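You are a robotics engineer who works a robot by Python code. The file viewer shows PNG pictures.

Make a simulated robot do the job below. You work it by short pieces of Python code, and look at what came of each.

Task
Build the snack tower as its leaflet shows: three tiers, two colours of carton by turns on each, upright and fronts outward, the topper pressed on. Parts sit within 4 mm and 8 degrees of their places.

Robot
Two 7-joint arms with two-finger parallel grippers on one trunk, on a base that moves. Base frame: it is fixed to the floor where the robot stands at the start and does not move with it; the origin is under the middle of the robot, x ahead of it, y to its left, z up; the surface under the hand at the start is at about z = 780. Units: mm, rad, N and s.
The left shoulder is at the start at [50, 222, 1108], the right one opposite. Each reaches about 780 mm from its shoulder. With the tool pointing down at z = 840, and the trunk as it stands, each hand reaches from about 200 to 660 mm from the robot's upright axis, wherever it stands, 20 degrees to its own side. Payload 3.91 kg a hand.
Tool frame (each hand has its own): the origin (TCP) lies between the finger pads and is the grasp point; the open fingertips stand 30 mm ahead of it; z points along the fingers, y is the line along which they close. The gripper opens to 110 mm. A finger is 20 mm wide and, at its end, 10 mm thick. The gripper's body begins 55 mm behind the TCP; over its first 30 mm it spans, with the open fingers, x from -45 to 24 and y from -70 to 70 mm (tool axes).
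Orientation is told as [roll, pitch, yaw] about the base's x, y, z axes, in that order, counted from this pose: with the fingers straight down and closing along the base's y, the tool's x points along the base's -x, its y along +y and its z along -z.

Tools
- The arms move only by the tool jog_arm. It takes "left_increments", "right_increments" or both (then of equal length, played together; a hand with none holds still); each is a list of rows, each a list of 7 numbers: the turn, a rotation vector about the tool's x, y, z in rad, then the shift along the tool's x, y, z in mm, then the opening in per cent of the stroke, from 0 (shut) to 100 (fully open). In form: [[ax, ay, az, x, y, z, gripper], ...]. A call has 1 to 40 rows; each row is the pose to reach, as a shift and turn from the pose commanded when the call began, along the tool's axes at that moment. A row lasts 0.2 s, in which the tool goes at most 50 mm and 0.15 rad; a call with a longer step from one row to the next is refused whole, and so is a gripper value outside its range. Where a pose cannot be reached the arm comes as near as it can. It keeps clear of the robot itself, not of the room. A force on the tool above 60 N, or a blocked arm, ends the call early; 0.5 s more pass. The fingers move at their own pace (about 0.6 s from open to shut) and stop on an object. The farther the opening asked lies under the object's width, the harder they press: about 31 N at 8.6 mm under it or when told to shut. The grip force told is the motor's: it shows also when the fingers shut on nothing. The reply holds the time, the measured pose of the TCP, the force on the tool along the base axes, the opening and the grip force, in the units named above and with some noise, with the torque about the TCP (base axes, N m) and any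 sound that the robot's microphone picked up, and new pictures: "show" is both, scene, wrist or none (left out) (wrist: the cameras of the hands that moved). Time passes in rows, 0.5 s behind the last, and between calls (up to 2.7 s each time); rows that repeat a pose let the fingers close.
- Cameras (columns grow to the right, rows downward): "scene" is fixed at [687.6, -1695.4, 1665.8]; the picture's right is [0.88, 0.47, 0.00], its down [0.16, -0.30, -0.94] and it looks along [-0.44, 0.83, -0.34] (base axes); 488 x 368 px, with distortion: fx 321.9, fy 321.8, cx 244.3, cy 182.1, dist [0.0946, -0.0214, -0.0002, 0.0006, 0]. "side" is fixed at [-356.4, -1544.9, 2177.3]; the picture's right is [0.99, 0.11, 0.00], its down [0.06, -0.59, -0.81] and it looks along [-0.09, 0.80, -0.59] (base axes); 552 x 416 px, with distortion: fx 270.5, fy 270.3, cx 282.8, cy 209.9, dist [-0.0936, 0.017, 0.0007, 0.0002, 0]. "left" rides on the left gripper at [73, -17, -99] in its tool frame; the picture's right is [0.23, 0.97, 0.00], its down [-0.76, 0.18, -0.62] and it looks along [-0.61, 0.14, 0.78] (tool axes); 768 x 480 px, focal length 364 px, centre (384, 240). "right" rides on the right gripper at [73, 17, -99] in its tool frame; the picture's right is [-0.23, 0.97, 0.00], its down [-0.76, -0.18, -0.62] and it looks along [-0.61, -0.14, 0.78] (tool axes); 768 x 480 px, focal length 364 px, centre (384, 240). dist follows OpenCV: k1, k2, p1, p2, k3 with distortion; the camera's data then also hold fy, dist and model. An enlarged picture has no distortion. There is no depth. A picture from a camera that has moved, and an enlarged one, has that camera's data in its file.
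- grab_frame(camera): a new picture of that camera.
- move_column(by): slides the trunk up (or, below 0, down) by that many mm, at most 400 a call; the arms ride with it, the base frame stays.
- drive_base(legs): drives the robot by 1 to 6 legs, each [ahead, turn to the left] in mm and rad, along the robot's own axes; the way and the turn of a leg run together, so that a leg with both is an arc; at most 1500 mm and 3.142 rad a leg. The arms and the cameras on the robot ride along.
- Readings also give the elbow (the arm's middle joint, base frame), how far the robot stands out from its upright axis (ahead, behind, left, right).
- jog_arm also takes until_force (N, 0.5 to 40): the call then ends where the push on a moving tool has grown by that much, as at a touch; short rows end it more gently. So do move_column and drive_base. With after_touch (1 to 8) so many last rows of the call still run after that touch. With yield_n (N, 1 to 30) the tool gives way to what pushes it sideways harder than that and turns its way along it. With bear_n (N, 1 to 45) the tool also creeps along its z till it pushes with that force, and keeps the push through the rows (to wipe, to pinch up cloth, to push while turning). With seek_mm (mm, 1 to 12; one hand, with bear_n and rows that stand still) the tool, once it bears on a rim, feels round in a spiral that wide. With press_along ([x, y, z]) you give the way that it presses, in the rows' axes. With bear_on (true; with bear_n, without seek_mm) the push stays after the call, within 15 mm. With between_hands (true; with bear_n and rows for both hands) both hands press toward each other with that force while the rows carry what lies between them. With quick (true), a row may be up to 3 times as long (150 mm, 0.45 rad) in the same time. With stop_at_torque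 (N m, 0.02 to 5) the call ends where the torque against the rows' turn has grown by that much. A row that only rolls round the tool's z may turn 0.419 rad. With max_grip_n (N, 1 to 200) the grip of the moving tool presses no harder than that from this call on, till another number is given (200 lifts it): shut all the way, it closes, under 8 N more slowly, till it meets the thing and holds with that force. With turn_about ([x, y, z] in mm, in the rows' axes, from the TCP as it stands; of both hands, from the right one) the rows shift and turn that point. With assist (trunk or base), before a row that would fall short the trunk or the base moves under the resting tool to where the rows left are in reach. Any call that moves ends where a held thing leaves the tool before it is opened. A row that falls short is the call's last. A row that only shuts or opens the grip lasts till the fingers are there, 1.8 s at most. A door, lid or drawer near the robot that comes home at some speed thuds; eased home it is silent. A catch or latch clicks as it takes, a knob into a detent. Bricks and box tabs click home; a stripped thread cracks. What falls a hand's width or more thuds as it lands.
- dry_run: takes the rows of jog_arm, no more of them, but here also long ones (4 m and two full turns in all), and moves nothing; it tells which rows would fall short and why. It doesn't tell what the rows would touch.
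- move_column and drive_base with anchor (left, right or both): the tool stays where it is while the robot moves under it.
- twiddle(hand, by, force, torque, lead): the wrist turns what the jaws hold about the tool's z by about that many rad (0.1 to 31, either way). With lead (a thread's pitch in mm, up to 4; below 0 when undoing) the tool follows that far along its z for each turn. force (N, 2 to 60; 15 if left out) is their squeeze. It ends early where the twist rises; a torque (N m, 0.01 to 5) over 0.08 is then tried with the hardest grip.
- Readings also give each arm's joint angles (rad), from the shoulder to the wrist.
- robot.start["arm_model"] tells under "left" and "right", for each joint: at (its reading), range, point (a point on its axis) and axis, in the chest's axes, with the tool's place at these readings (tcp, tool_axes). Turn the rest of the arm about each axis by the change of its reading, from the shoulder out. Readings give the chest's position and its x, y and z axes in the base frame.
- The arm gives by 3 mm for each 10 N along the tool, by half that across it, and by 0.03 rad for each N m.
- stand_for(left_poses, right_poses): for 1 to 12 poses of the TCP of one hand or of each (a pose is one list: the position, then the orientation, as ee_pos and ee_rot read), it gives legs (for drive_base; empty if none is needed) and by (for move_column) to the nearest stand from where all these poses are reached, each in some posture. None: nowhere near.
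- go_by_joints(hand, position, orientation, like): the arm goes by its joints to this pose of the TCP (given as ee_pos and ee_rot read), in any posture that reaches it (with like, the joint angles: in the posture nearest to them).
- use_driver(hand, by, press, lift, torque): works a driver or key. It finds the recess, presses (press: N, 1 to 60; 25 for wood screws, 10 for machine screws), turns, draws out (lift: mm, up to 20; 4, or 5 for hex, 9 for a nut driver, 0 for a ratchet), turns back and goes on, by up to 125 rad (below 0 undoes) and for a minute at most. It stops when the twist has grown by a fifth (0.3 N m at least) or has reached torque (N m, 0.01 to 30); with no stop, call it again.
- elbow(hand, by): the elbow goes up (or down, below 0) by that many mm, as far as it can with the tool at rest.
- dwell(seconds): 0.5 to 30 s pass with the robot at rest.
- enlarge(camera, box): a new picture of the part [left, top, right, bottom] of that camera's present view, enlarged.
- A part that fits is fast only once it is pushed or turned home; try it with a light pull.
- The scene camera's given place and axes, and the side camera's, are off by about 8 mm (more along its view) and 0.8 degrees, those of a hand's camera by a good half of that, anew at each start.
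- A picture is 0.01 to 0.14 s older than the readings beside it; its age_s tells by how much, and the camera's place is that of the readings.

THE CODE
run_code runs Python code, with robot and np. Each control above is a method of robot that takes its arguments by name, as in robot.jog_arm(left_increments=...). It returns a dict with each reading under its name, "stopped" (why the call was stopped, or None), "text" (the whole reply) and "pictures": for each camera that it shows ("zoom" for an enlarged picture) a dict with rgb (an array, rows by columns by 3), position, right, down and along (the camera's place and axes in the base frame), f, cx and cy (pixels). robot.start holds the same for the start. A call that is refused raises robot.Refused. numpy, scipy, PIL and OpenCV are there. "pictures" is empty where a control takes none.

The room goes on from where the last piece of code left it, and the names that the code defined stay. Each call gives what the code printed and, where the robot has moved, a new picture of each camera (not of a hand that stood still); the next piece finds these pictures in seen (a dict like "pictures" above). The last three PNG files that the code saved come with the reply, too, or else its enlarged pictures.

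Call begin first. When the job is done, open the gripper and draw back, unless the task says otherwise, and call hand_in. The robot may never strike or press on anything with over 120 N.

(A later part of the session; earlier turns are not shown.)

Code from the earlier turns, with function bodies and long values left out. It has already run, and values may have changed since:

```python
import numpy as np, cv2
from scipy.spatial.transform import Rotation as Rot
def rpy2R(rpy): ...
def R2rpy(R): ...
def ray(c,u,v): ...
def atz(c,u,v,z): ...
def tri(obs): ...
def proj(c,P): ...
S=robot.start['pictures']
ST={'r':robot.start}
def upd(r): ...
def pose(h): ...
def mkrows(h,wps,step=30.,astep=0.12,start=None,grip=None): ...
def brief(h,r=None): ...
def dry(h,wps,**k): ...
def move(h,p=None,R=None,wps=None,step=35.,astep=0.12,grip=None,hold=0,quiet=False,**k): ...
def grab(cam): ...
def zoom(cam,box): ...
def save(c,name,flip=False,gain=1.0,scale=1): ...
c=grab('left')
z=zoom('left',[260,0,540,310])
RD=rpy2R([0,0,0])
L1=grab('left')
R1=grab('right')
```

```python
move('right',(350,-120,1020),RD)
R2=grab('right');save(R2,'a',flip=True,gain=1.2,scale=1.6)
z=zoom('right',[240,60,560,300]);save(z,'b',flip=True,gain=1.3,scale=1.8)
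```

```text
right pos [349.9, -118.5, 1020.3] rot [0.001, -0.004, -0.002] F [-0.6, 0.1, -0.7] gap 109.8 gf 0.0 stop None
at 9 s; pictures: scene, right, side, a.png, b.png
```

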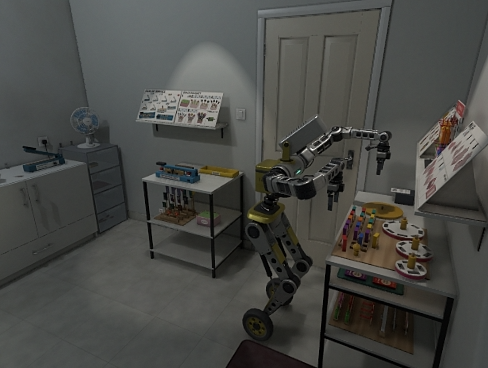

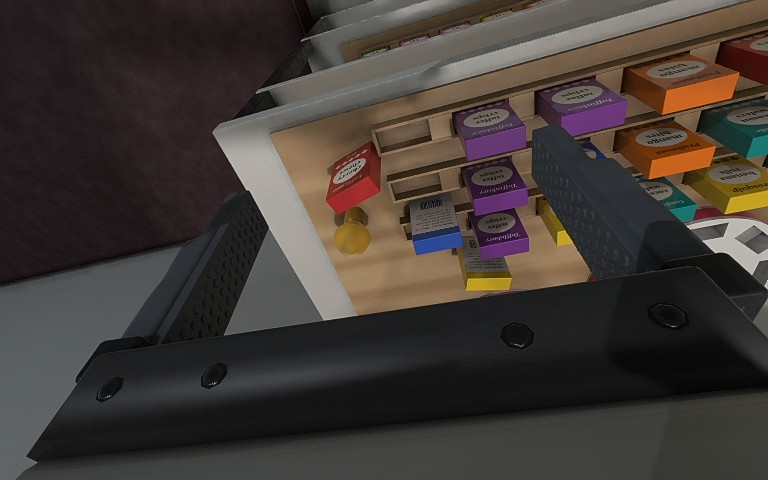

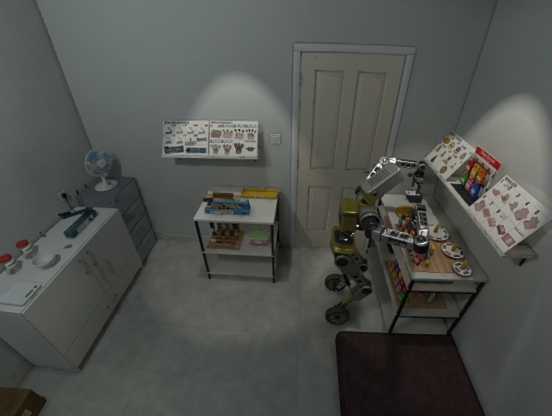

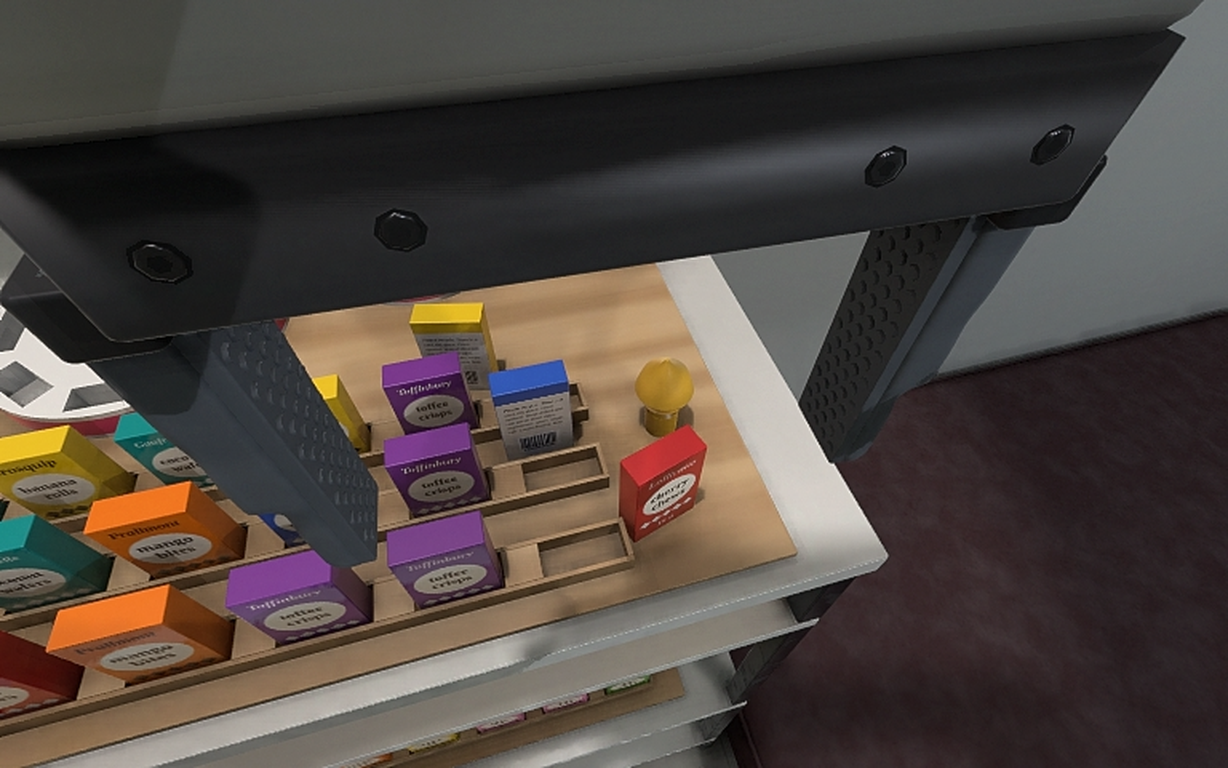

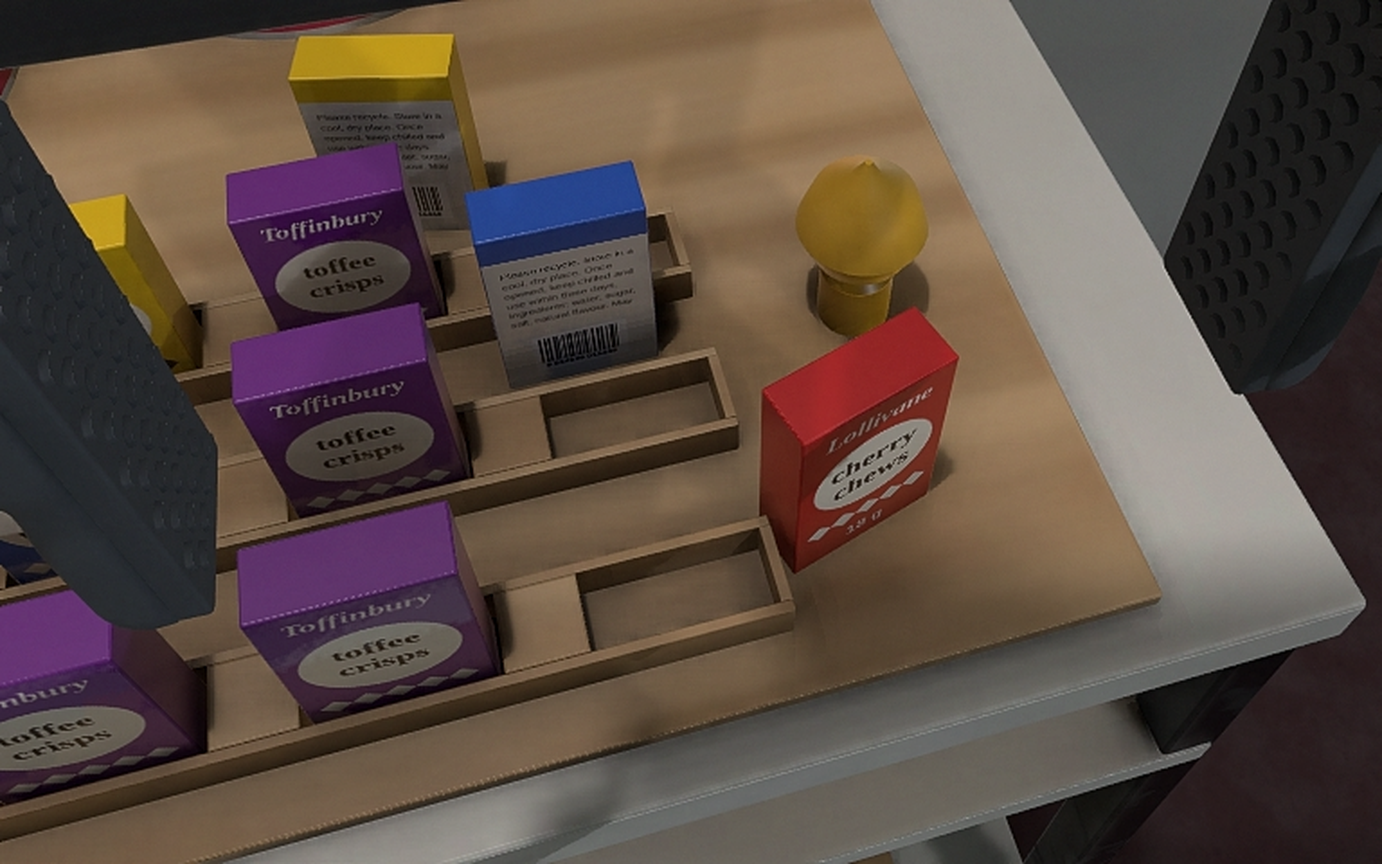

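```python
R2z=z
move('right',(350,90,1020),RD)
R3=grab('right');save(R3,'a',flip=True,gain=1.2,scale=1.6)
R3z=zoom('right',[240,60,560,300]);save(R3z,'b',flip=True,gain=1.3,scale=1.8)
```

```text
right pos [352.8, 92.1, 1019.7] rot [-0.006, 0.003, -0.001] F [-0.2, 0.3, 0.0] gap 109.8 gf 0.2 stop None
at 10 s; pictures: scene, right, side, a.png, b.png
```

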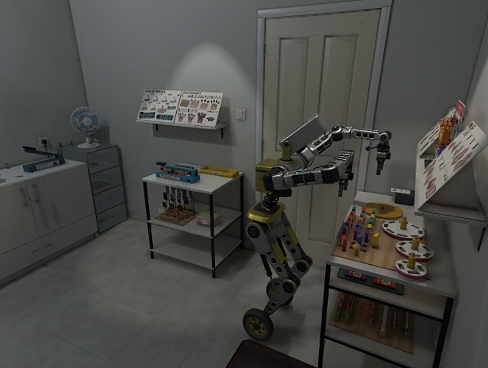

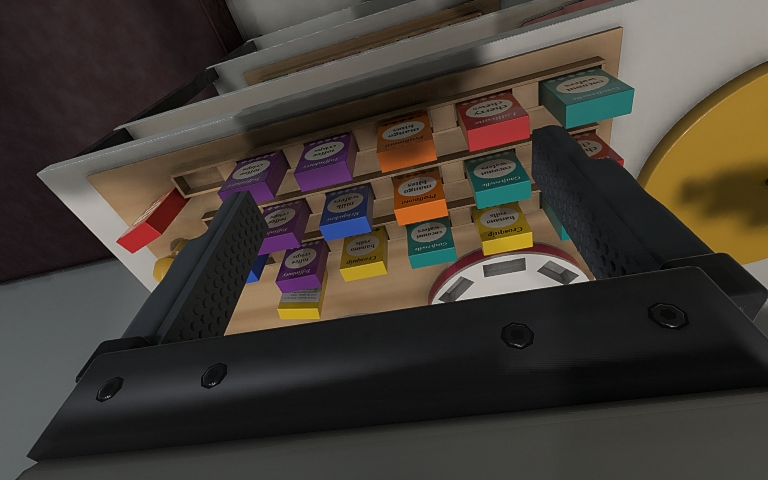

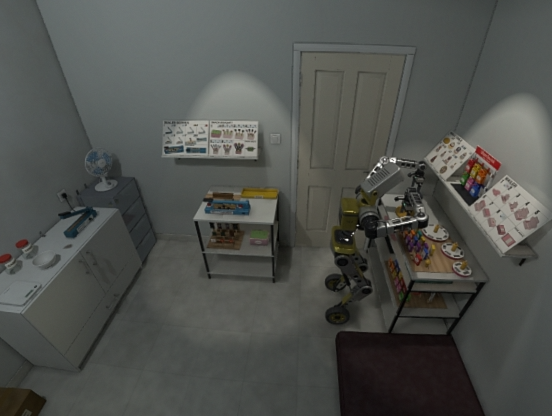

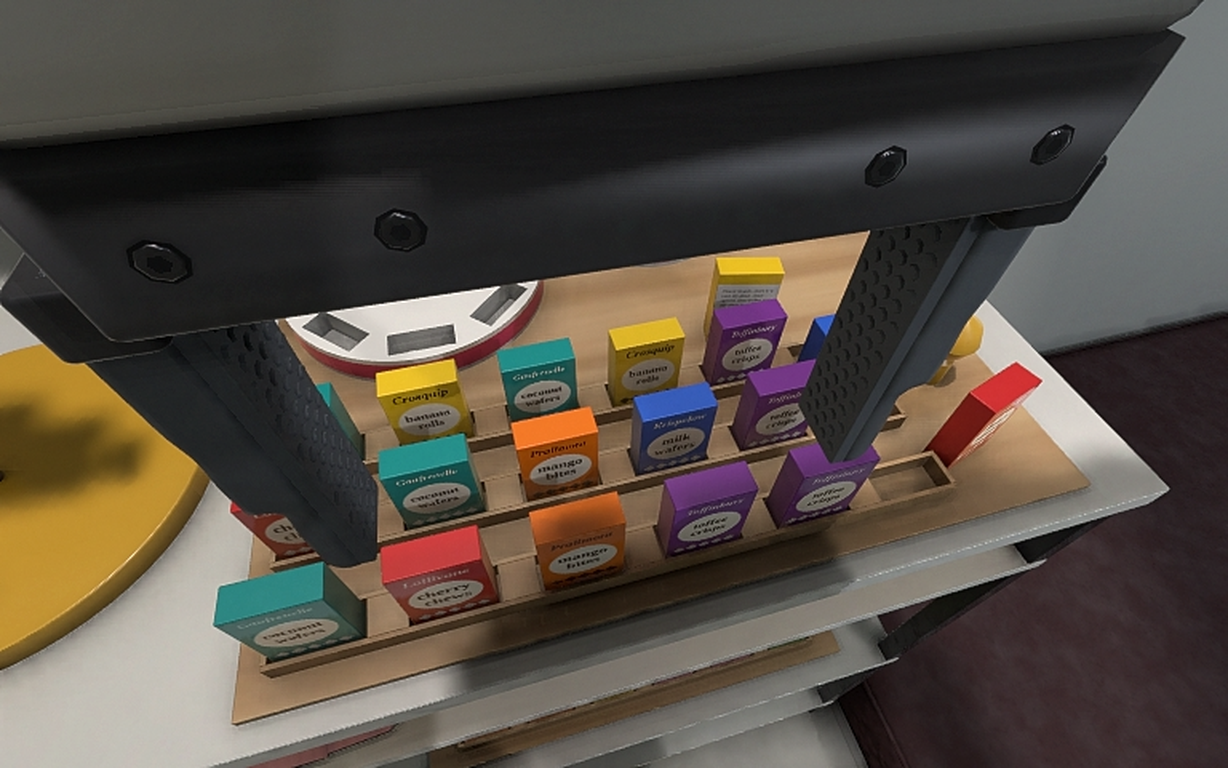

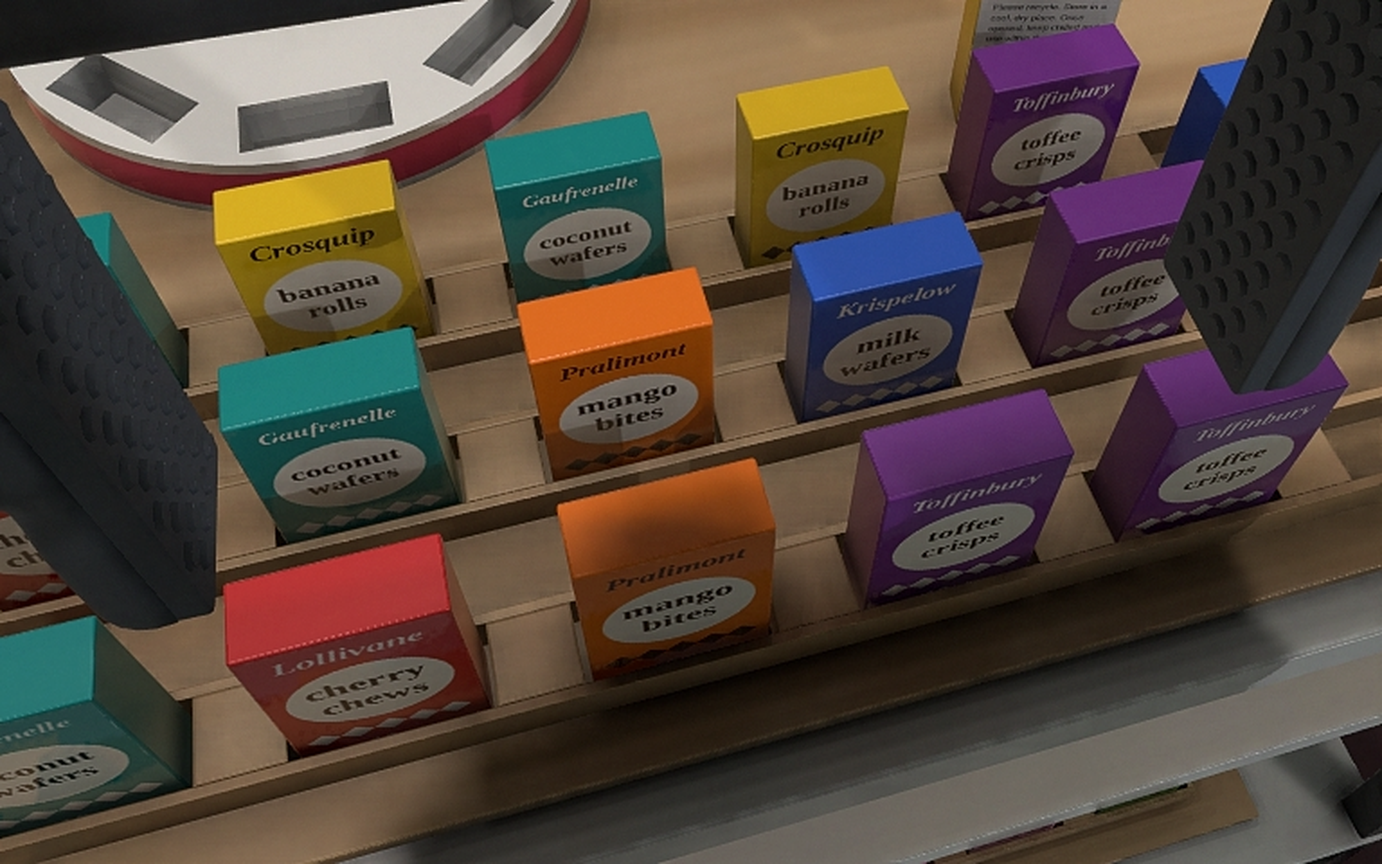

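```python
import time
t=time.time()
for i in range(4):
    r=robot.grab_frame(camera='right');c=r['pictures']['right'];print(list(r.keys()),c['position'],c['along'],c['right'])
print(time.time()-t)
for i in range(4):
    r=robot.dwell(seconds=0.5);print(r['right_ee_pos'],r['right_ee_rot'],r['right_joint angles'],r['robot x, y, heading'],r['chest position'])
print(time.time()-t)
print({k:v for k,v in R3z.items() if k!='rgb'},R3z['rgb'].shape)
def fz(c,u,v,s):  # flipped, scaled picture coords -> raw
    h,w=c['rgb'].shape[:2];return (c,w-(u+0.5)/s,h-(v+0.5)/s)
# purple A4 top corners
for a,b in [((238,549),(1145,362)),((246,623),(1137,408))]: pass
print('purple C5',[tri([fz(R2z,*a,1.8),fz(R3z,*b,1.8)]) for a,b in [((227,175),(974,49)),((397,143),(1118,25)),((405,191),(1139,64)),((229,225),(989,91))]])
```

```text
['stopped', 'text', 'taken', 'pictures'] [ 278.8  109.7 1118.8] [ 0.6052 -0.1475 -0.7822] [ 0.229   0.9734 -0.0064]
['stopped', 'text', 'taken', 'pictures'] [ 278.8  109.7 1118.8] [ 0.6052 -0.1475 -0.7822] [ 0.229   0.9734 -0.0064]
['stopped', 'text', 'taken', 'pictures'] [ 278.8  109.7 1118.8] [ 0.6052 -0.1475 -0.7822] [ 0.229   0.9734 -0.0064]
['stopped', 'text', 'taken', 'pictures'] [ 278.8  109.7 1118.8] [ 0.6052 -0.1475 -0.7822] [ 0.229   0.9734 -0.0064]
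3.3189220428466797
[352.7, 91.8, 1019.8] [-0.004, 0.003, -0.001] [1.82, -0.021, -1.494, 1.546, -1.321, 1.649, -1.553] [-1.3, -0.4, 0.003] [0.1, 0.7, 1106.9]
[352.6, 91.8, 1019.7] [-0.004, 0.003, -0.001] [1.82, -0.021, -1.494, 1.546, -1.321, 1.649, -1.553] [-1.3, -0.4, 0.003] [0.1, 0.7, 1106.9]
[352.7, 91.7, 1019.7] [-0.004, 0.003, -0.001] [1.82, -0.021, -1.494, 1.546, -1.321, 1.649, -1.553] [-1.3, -0.4, 0.003] [0.1, 0.7, 1106.9]
[352.7, 91.7, 1019.7] [-0.004, 0.003, -0.001] [1.82, -0.021, -1.494, 1.546, -1.319, 1.649, -1.553] [-1.3, -0.4, 0.003] [0.1, 0.7, 1106.9]
4.379251956939697
{'position': array([ 278.8,  109.7, 1118.8]), 'right': array([ 0.229 ,  0.9734, -0.0064]), 'down': array([ 0.7623, -0.1753,  0.6229]), 'along': array([ 0.6052, -0.1475, -0.7822]), 'f': 728.7, 'cx': 352.0, 'cy': 360.0, 'age_s': 0.045} (480, 768, 3)
purple C5 [(array([527.68988751, -16.78983718, 855.87619759]), [0.5, 0.5]), (array([528.43314747, -61.27590842, 855.75928002]), [0.9, 0.9]), (array([513.46136344, -61.87320065, 853.59062366]), [0.5, 0.5]), (array([513.12602293, -16.57734616, 853.0205843 ]), [0.3, 0.3])]
at 12 s; pictures: scene, side
```

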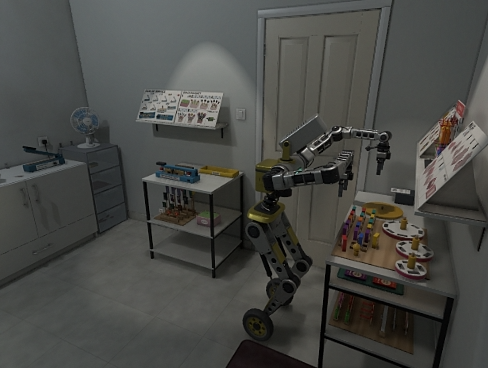

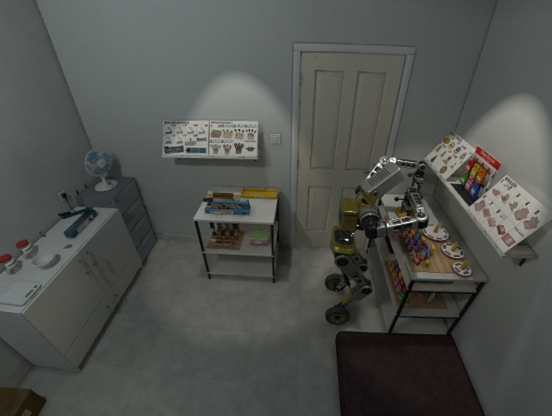

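```python
upd(r)
move('right',(330,-330,1080),RD)
def Y(a,pit=0,rol=0): return Rot.from_euler('z',a).as_matrix()@rpy2R([rol,pit,0])
move('left',(400,150,1000),RD)
print(ST['r']['left_joint angles'],ST['r']['left_elbow'])
for a in [1.57,2.6,-1.57,-2.6,3.1,-3.1]:
    print(a);dry('left',[((450,100,1000),Y(a/2)),((450,100,1000),Y(a))])
```

```text
right pos [327.7, -331.0, 1077.0] rot [0.005, 0.002, 0.001] F [0.3, 0.0, -0.2] gap 109.8 gf 0.0 stop None
left pos [401.0, 150.6, 997.9] rot [0.005, 0.0, -0.004] F [-0.2, 1.1, 1.0] gap 109.9 gf 0.1 stop None
[-0.824, 2.538, 0.922, 1.93, 2.096, -1.244, 1.031] [246.9, 376.1, 1269.5]
1.57
left hand would fall short: row 5, 6, 7, 8, 9, 10, 11, 12 (row 5: joint 1, 2 at its end (1 is at the shoulder); short by 15.0 mm and 0.14 rad; another posture of the arm reaches the last pose; with assist the robot looks for a place from which the rows are in reach)
2.6
left hand would fall short: row 7, 8, 9, 10, 11, 12, 13, 14, 15, 16, 17, 18 (row 7: joint 1, 2 at its end (1 is at the shoulder); short by 10.0 mm and 0.14 rad; another posture of the arm reaches the last pose; with assist the robot looks for a place from which the rows are in reach)
-1.57
left hand would fall short: row 5, 6, 7, 8, 9, 10, 11, 12 (row 5: joint 1, 2 at its end (1 is at the shoulder); short by 15.0 mm and 0.122 rad; another posture of the arm reaches the last pose; with assist the robot looks for a place from which the rows are in reach)
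-2.6
left hand would fall short: row 7, 8, 9, 10, 11, 12, 13, 14, 15, 16, 17, 18 (row 7: joint 1, 2 at its end (1 is at the shoulder); short by 10.0 mm and 0.14 rad; another posture of the arm reaches the last pose; with assist the robot looks for a place from which the rows are in reach)
3.1
left hand would fall short: row 8, 9, 10, 11, 12, 13, 14, 15, 16, 17, 18, 19, 20, 21, 22 (row 8: joint 1, 2 at its end (1 is at the shoulder); short by 6.0 mm and 0.087 rad; another posture of the arm reaches the last pose; with assist the robot looks for a place from which the rows are in reach)
-3.1
left hand would fall short: row 8, 9, 10, 11, 12, 13, 14, 15, 16, 17, 18, 19, 20, 21, 22 (row 8: joint 1, 2 at its end (1 is at the shoulder); short by 6.0 mm and 0.087 rad; another posture of the arm reaches the last pose; with assist the robot looks for a place from which the rows are in reach)
at 18 s; pictures: scene, right, left, side
```

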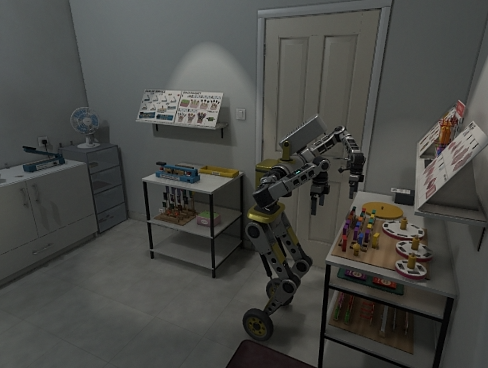

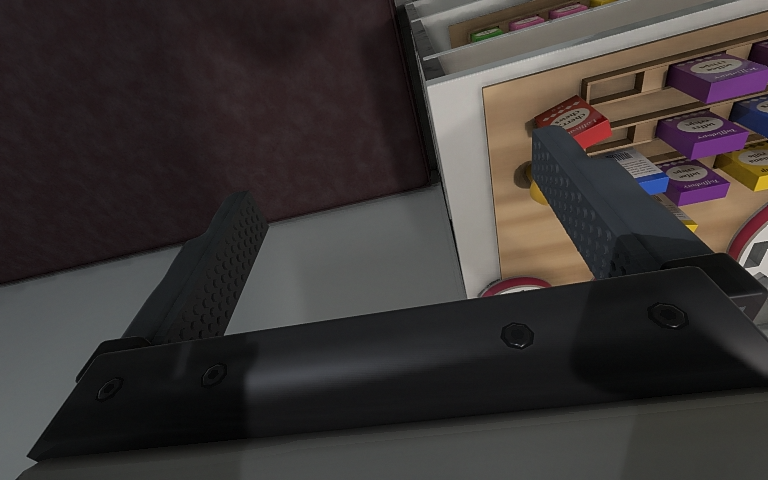

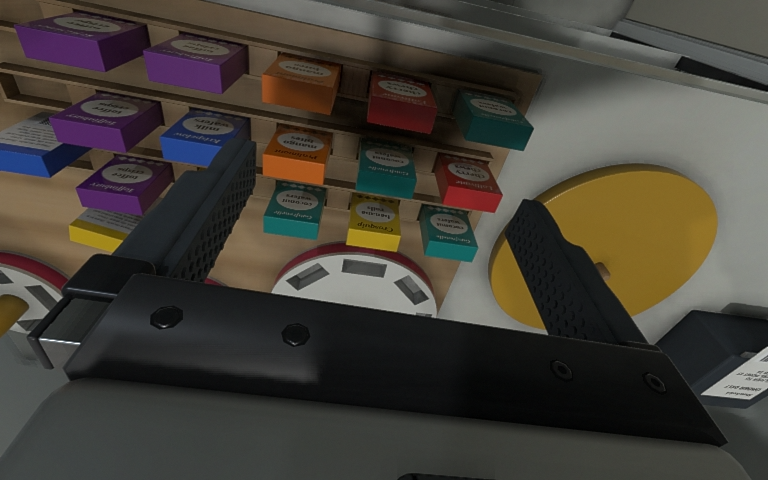

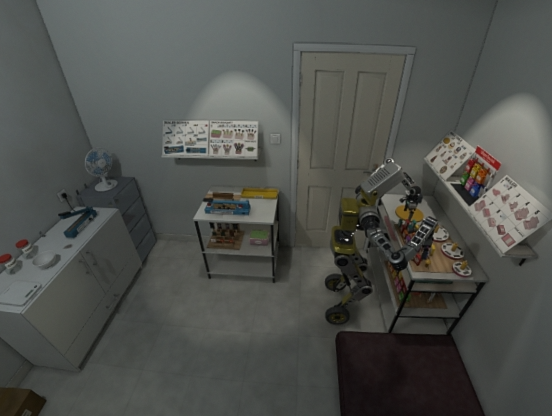

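```python
from scipy.optimize import least_squares
AM=robot.start['arm_model']
def fk(h,q,full=False):
    m=AM[h];T=np.eye(4);pts=[]
    for i in range(7):
        a=np.array(m['axis'][i]);a=a/np.linalg.norm(a);p=np.array(m['point'][i])
        pts.append(T[:3,:3]@p+T[:3,3])
        Ri=Rot.from_rotvec(a*(q[i]-m['at'][i])).as_matrix();Ti=np.eye(4);Ti[:3,:3]=Ri;Ti[:3,3]=p-Ri@p
        T=T@Ti
    p=T[:3,:3]@np.array(m['tcp'])+T[:3,3];R=T[:3,:3]@np.array(m['tool_axes']).T
    return (p,R,pts) if full else (p,R)
def chest():
    r=ST['r'];return np.array(r['chest position']),np.array(r['chest axes']).T
def ik(h,p,R,q0,ch=None,w=2.0):
    cp,cR=ch or chest();pl=cR.T@(np.array(p)-cp);Rl=cR.T@R
    rg=np.array(AM[h]['range']);q0=np.clip(q0,rg[:,0]+0.03,rg[:,1]-0.03)
    def f(q):
        a,b=fk(h,q);return np.r_[a-pl,300*Rot.from_matrix(b@Rl.T).as_rotvec(),w*(q-q0)]
    s=least_squares(f,q0,bounds=(rg[:,0]+0.02,rg[:,1]-0.02))
    return s.x,np.linalg.norm(s.fun[:6])
np.set_printoptions(precision=3,suppress=True,linewidth=160)
print(fk('left',ST['r']['left_joint angles'])[0]+chest()[0])
qm=np.array([1.8,0.14,1.33,1.485,1.354,1.855,1.737]);print(fk('left',qm))
for p in [(450,100,1000),(420,-200,900),(420,-200,850),(500,400,900),(500,480,1000),(500,400,1150),(650,130,880),(420,200,850)]:
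  for q0 in [np.array([1.3,0.4,1.0,1.5,1.3,1.5,1.5]),np.array([1.3,0.4,1.0,1.5,-1.8,-1.5,-1.5]),np.array([1.3,0.4,-1.0,1.5,-1.3,1.5,-1.5])]:
    q,e=ik('left',p,RD,q0);print(p,q,round(e,1),fk('left',q,True)[2][3]+chest()[0])
```

```text
[400.254 150.885 996.31 ]
(array([323.958, 551.685, -51.225]), array([[-0.963, -0.269,  0.003],
       [-0.269,  0.961, -0.062],
       [ 0.014, -0.061, -0.998]]))
(450, 100, 1000) [ 2.148 -0.381  2.546  0.982  0.774  1.57   2.902] 124.6 [ 294.234  122.219 1245.411]
(450, 100, 1000) [ 2.147 -0.381  2.546  0.981 -2.368 -1.57  -0.239] 124.5 [ 294.288  122.219 1245.316]
(450, 100, 1000) [ 1.537  0.484 -1.251  1.652 -1.577  1.876 -1.979] 0.0 [ 322.554  344.296 1103.544]
(420, -200, 900) [ 1.446 -0.381  2.546  0.055  0.996  1.481  2.982] 275.7 [ 326.291  122.219 1054.983]
(420, -200, 900) [ 1.52  -0.381  2.546  0.055 -2.186 -1.614  0.342] 235.3 [ 329.331  122.219 1075.486]
(420, -200, 900) [ 1.526 -0.381 -1.571  0.926 -1.617  1.527 -1.834] 18.2 [ 318.667   93.275 1094.298]
(420, -200, 850) [ 1.328 -0.381  2.546  0.055  0.992  1.361  2.982] 266.1 [ 318.308  122.219 1022.795]
(420, -200, 850) [ 1.401 -0.381  2.546  0.055 -2.222 -1.5    0.305] 231.7 [ 323.731  122.219 1042.75 ]
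(420, -200, 850) [ 1.392 -0.381 -1.571  0.908 -1.745  1.486 -1.847] 19.8 [ 314.648   93.275 1058.556]
(500, 400, 900) [ 1.417 -0.273  1.392  1.341  1.747  1.669  2.095] 0.0 [ 339.188  161.425 1065.241]
(500, 400, 900) [ 1.404 -0.27   1.371  1.34  -1.378 -1.682 -1.043] 0.0 [ 338.832  162.153 1061.804]
(500, 400, 900) [ 1.32   1.015 -1.241  1.341 -1.725  1.652 -2.843] 0.0 [ 219.477  465.58  1069.713]
(500, 480, 1000) [1.616 0.006 1.328 1.065 1.65  1.805 2.074] 0.0 [ 347.151  243.827 1124.698]
(500, 480, 1000) [ 1.607  0.009  1.311  1.064 -1.475 -1.815 -1.066] 0.0 [ 347.239  244.573 1122.229]
(500, 480, 1000) [ 1.754  1.082 -1.569  1.199 -1.573  1.74  -2.982] 22.5 [ 204.848  476.171 1135.223]
(500, 400, 1150) [ 1.949 -0.129  1.362  0.969  1.388  1.987  2.223] 0.0 [ 325.277  203.723 1220.147]
(500, 400, 1150) [ 1.949 -0.129  1.362  0.968 -1.754 -1.987 -0.918] 0.0 [ 325.269  203.828 1220.183]
(500, 400, 1150) [ 2.129  0.808 -1.734  0.969 -1.388  1.987 -2.974] 0.1 [ 238.345  424.331 1220.128]
(650, 130, 880) [ 1.524 -0.381  1.631  0.502  1.554  1.454  2.982] 29.6 [ 333.44   130.376 1091.729]
(650, 130, 880) [ 1.497 -0.22   1.384  0.139 -1.39  -1.491  0.083] 17.8 [ 344.344  176.753 1088.24 ]
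(650, 130, 880) [ 1.5   -0.084 -1.436  0.141 -1.722  1.489 -2.917] 17.7 [ 344.518  177.828 1088.237]
(420, 200, 850) [ 2.064 -0.381  2.546  1.712  1.118  0.942  2.219] 73.6 [ 304.959  122.219 1224.605]
(420, 200, 850) [ 0.409 -0.381  0.234  1.833 -0.524 -1.987 -0.366] 64.0 [178.606 116.203 859.081]
(420, 200, 850) [ 1.214  0.849 -1.346  1.886 -1.807  1.598 -2.134] 0.0 [ 249.729  433.23  1036.755]
at 18 s; pictures: none, as the robot has not moved
```

```python
move('left',(340,430,1080),RD)
print(ST['r']['left_joint angles'],ST['r']['left_elbow'])
q,e=ik('left',(340,400,1080),RD,np.array([1.5,0.9,-1.25,1.65,1.56,-1.7,0.8]));print(q,e,fk('left',q,True)[2][3]+chest()[0])
q0=np.array(ST['r']['left_joint angles'])
for t in np.linspace(0,1,7):
    a,b,pts=fk('left',q0+(q-q0)*t,True);print(a+chest()[0],pts[3]+chest()[0])
```

```text
left pos [337.7, 428.2, 1076.1] rot [-0.005, -0.002, 0.002] F [-0.2, 0.0, -0.7] gap 109.9 gf 0.0 stop None
[-0.293, 1.735, 0.714, 1.831, 1.848, -1.92, 0.393] [83.8, 513.1, 1163.0]
[ 2.306  1.407 -1.818  1.884  1.843 -1.987  0.52 ] 0.1298488947521454 [ 103.735  513.018 1148.433]
[ 338.487  428.859 1075.989] [  82.436  514.048 1161.108]
[ 323.31   443.501 1069.137] [  63.814  517.781 1147.07 ]
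[ 318.269  443.562 1058.255] [  59.431  519.89  1128.801]
[ 322.704  432.19  1050.96 ] [  68.173  520.196 1115.334]
[ 331.617  415.995 1052.125] [  84.191  518.847 1113.424]
[ 338.983  402.95  1062.472] [  98.895  516.263 1125.403]
[ 340.075  399.955 1079.918] [ 103.735  513.018 1148.433]
at 20 s; pictures: scene, left, side
```

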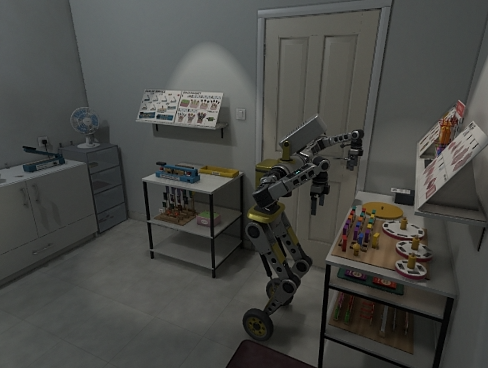

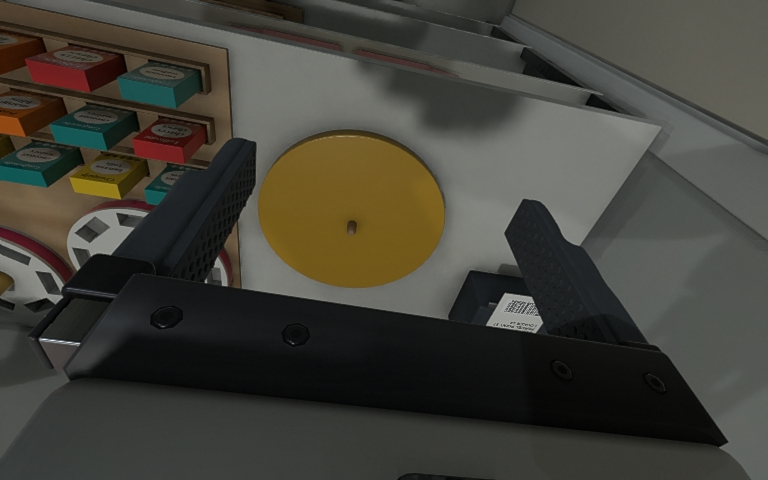

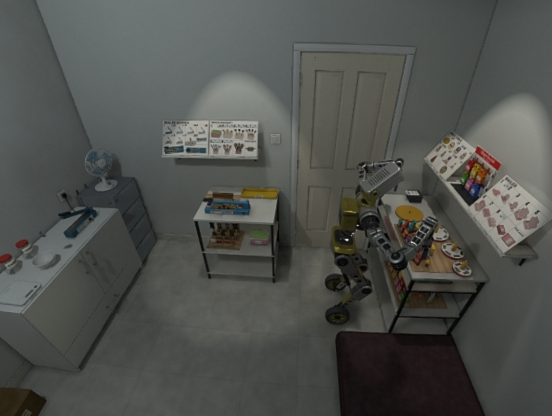

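```python
q,e=ik('left',(420,340,1040),RD,np.array([1.7,0.9,-1.4,1.65,1.56,-1.7,0.8]));print(q,e)
r=upd(robot.go_by_joints(hand='left',position=[420,340,1040],orientation=[0,0,0],like=[float(x) for x in q]))
print(r['text'])
for a in [2.6,-2.6]:
    print(a);dry('left',[((450,100,1000),Y(a/2)),((450,100,1000),Y(a))])
```

```text
[ 1.739  1.141 -1.375  1.746  1.707 -1.9    0.634] 0.0059789770257220876
clock: 24.4
left_ee_pos: [420.5, 339.7, 1039.9]
left_ee_rot: [0.004, 0.002, 0.0]
left_contact_force: [0.0, 0.2, -0.4]
left_moment: [-0.03, -0.05, -0.01]
left_finger_gap: 109.9
left_grasp_force: 0.1
left_joint angles: [1.744, 1.138, -1.375, 1.742, 1.705, -1.904, 0.634]
left_elbow: [190.7, 484.8, 1134.6]
right_ee_pos: [327.3, -331.3, 1075.1]
right_ee_rot: [0.004, 0.0, 0.001]
right_contact_force: [-0.7, -0.1, 1.2]
right_moment: [0.02, -0.03, 0.01]
right_finger_gap: 109.8
right_grasp_force: 0.0
right_joint angles: [1.852, 1.316, -1.292, 2.047, -1.229, 2.018, -2.321]
right_elbow: [139.5, -506.9, 1133.7]
trunk travel left (down, up): [-344.0, 138.0]
robot x, y, heading: [-1.3, -0.4, 0.003]
stands out: [467.0, 293.0, 549.0, 570.0]
chest position: [-0.7, 1.2, 1104.6]
chest axes: [[1.0, 0.0, 0.0005], [0.0, 1.0, 0.0001], [-0.0005, -0.0001, 1.0]]
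2.6
left hand would fall short: row 17, 18 (row 17: joint 3, 7 at its end (1 is at the shoulder); short by 1.0 mm and 0.14 rad; another posture of the arm reaches the last pose; with assist the robot looks for a place from which the rows are in reach)
-2.6
every row is in reach
at 24 s; pictures: scene, left, side
```

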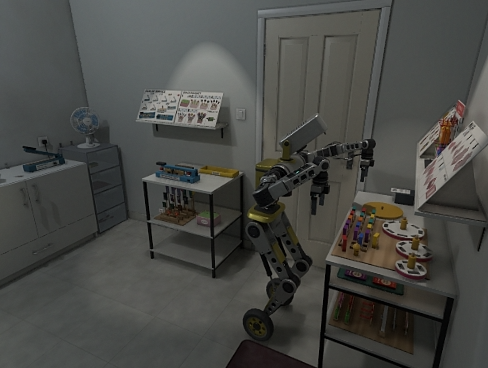

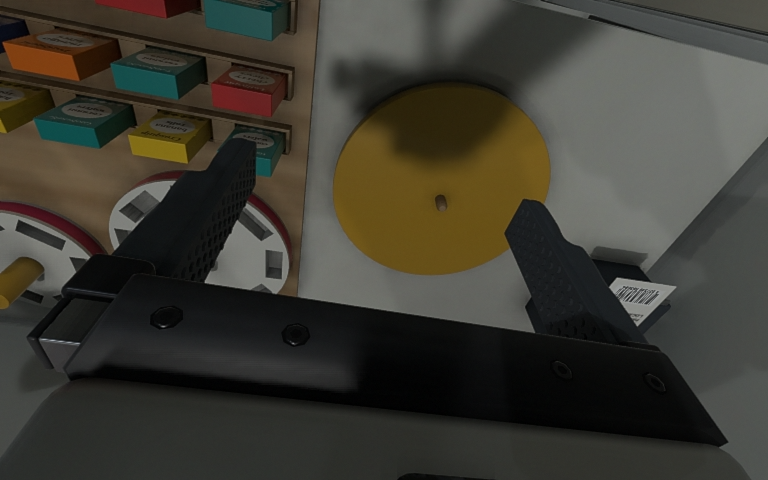

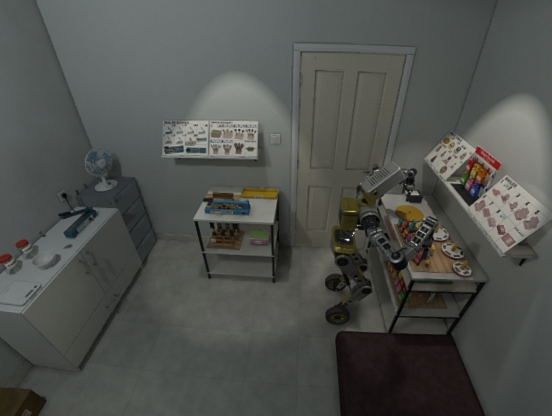

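```python
import pickle
V=[]
def shot(h,zooms=()):
    r=upd(robot.dwell(seconds=0.5))
    c=grab(h);c['hand']=h;c['tool']=pose(h);c['gap']=r[h+'_finger_gap'];c['z']=[zoom(h,b) for b in zooms]
    return c
def yawof(h): 
    R=pose(h)[1];return np.arctan2(-R[1,0],-R[0,0])
def movey(h,p,yaw,y0,pit=0,rol=0,**k):
    p0,_=pose(h);p=np.array(p,float);n=int(max(1,np.ceil(abs(yaw-y0)/1.2)))
    wps=[(p0+(p-p0)*i/n,Y(y0+(yaw-y0)*i/n,pit*i/n,rol*i/n)) for i in range(1,n+1)]
    return move(h,wps=wps,astep=0.14,**k)
y0=0
for p,a,pit,rol in [((440,170,960),0,0,0),((450,50,980),0,0,0),((520,130,990),0,0,0),((470,130,960),0,0.35,0),((480,50,970),1.3,0,0),((500,60,980),2.0,0,0),((490,170,970),-1.57,0,0),((500,50,970),-1.57,0,0),((530,140,970),-2.7,0,0),((500,130,960),-1.3,0,0.3),((470,130,970),0,-0.25,-0.25)]:
    movey('left',p,a,y0,pit,rol);y0=a
    V.append(shot('left'))
def sheet(cs,name,n=3,s=0.6,gain=1.4):
    ims=[cv2.resize(c['rgb'] if isinstance(c,dict) else c,None,fx=s,fy=s,interpolation=cv2.INTER_AREA) for c in cs]
    while len(ims)%n: ims.append(ims[0]*0)
    save(np.vstack([np.hstack(ims[i:i+n]) for i in range(0,len(ims),n)]),name,gain=gain)
sheet(V,'a')
```

```text
left pos [436.6, 169.0, 963.1] rot [-0.002, -0.001, -0.001] F [0.0, 0.5, 0.2] gap 109.9 gf 0.1 stop None
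left pos [453.6, 51.4, 977.6] rot [0.002, 0.0, 0.001] F [0.4, 0.9, 0.3] gap 109.9 gf 0.0 stop None
left pos [519.7, 131.0, 990.9] rot [0.003, 0.009, -0.002] F [-0.5, 0.3, -0.5] gap 109.9 gf 0.0 stop None
left pos [469.7, 129.9, 959.3] rot [-0.007, 0.345, -0.003] F [0.9, -0.1, -0.2] gap 109.9 gf 0.1 stop None
left pos [481.5, 48.2, 968.3] rot [0.004, -0.005, 1.306] F [-0.7, -0.7, -0.4] gap 109.9 gf 0.1 stop None
left pos [500.5, 60.0, 981.7] rot [-0.002, 0.0, 1.999] F [-0.1, 0.2, -0.2] gap 109.9 gf 0.0 stop None
left pos [488.1, 169.7, 968.5] rot [0.001, -0.004, -1.574] F [0.3, 0.2, 0.4] gap 109.9 gf 0.0 stop None
left pos [502.0, 50.5, 967.6] rot [-0.002, -0.002, -1.566] F [-0.2, -0.3, -0.3] gap 109.9 gf 0.0 stop None
left pos [530.1, 141.5, 973.3] rot [-0.003, -0.002, -2.696] F [0.6, 1.4, -0.7] gap 109.9 gf 0.0 stop None
left pos [499.3, 128.4, 960.2] rot [0.301, 0.002, -1.301] F [-0.6, 0.6, 0.2] gap 109.9 gf 0.1 stop None
left pos [469.1, 131.5, 970.7] rot [-0.251, -0.257, 0.003] F [0.0, 0.4, 0.2] gap 109.9 gf 0.1 stop None
at 54 s; pictures: scene, left, side, a.png
```

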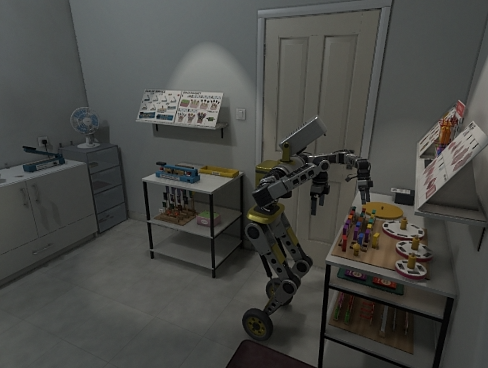

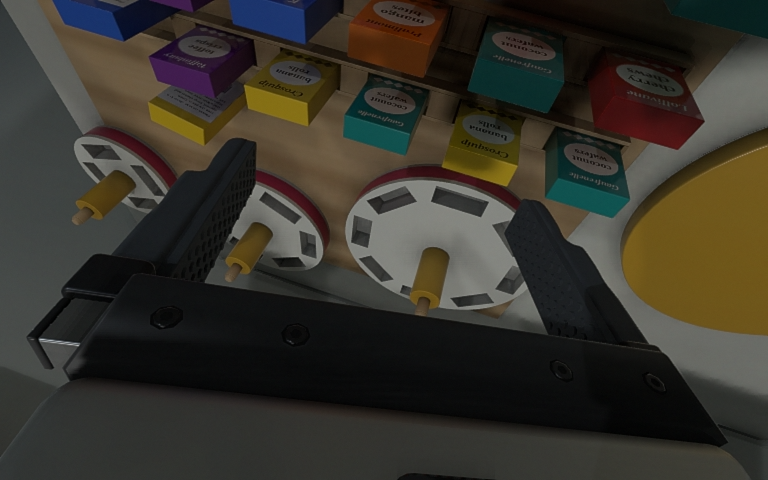

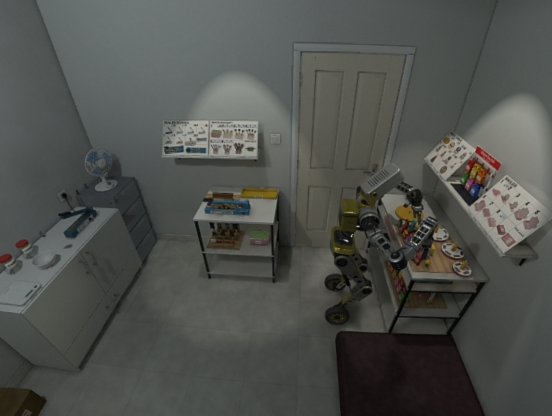

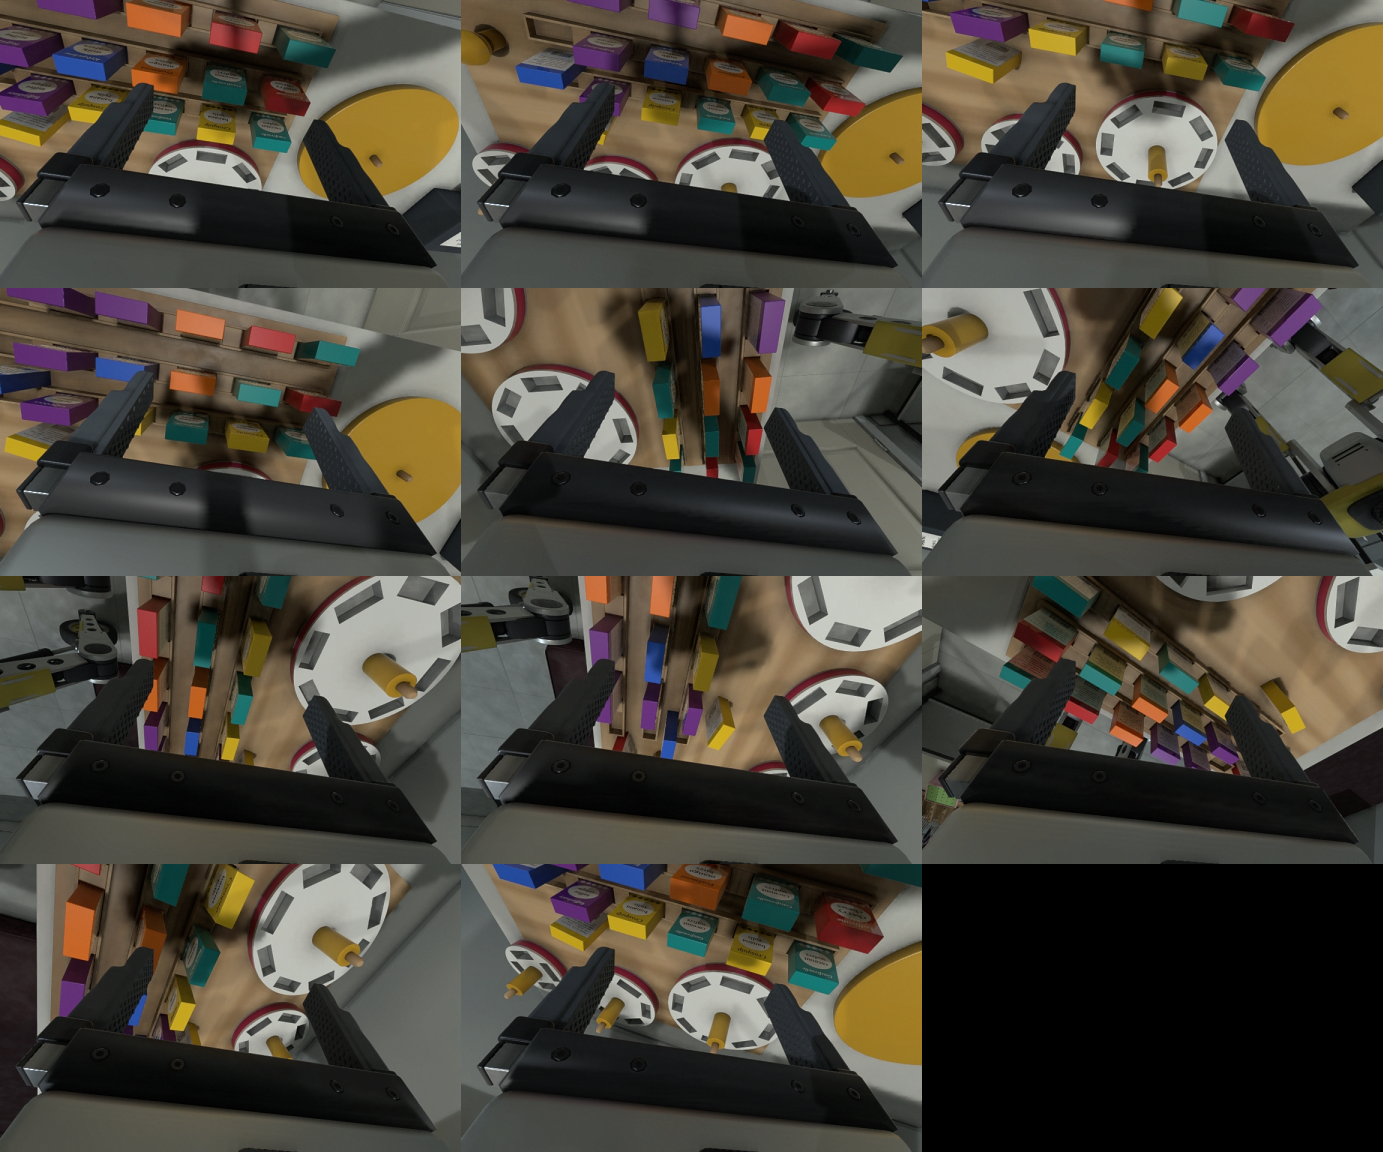

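```python
move('left',(440,200,1000),RD)
pickle.dump((V,R1,R2,R3,L1),open('views.pkl','wb'))
def ortho(c,z,x0,x1,y0,y1,s=2.0,grid=50,gain=1.5):
    xs=x1-(np.arange(int((x1-x0)*s))+0.5)/s; ys=y1-(np.arange(int((y1-y0)*s))+0.5)/s
    X,Yy=np.meshgrid(xs,ys,indexing='ij');P=np.stack([X,Yy,np.full_like(X,z)],-1)
    uv=proj(c,P).astype(np.float32)-0.5
    im=cv2.remap(c['rgb'],uv[...,0],uv[...,1],cv2.INTER_CUBIC)
    im=np.clip(im*gain,0,255).astype(np.uint8)
    if grid:
        for x in np.arange(np.ceil(x0/grid)*grid,x1,grid):
            r=int((x1-x)*s);cv2.line(im,(0,r),(im.shape[1],r),(255,255,255),1);cv2.putText(im,str(int(x)),(2,r-2),0,0.45,(0,255,0),1)
        for y in np.arange(np.ceil(y0/grid)*grid,y1,grid):
            r=int((y1-y)*s);cv2.line(im,(r,0),(r,im.shape[0]),(255,255,255),1);cv2.putText(im,str(int(y)),(r+2,12),0,0.45,(0,255,0),1)
    return im
save(np.vstack([ortho(V[3],854,360,620,-260,300,2.2),ortho(S['right'],854,360,620,-260,300,2.2,gain=1.2)]),'a')
save(np.vstack([ortho(R1,806,540,820,-380,300,1.9,gain=1.),ortho(V[10],806,540,820,-380,300,1.9)]),'b')
```

```text
left pos [440.7, 199.2, 998.1] rot [-0.001, 0.006, 0.0] F [-0.1, 0.5, 0.0] gap 109.9 gf 0.2 stop None
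at 55 s; pictures: scene, left, side, a.png, b.png
```

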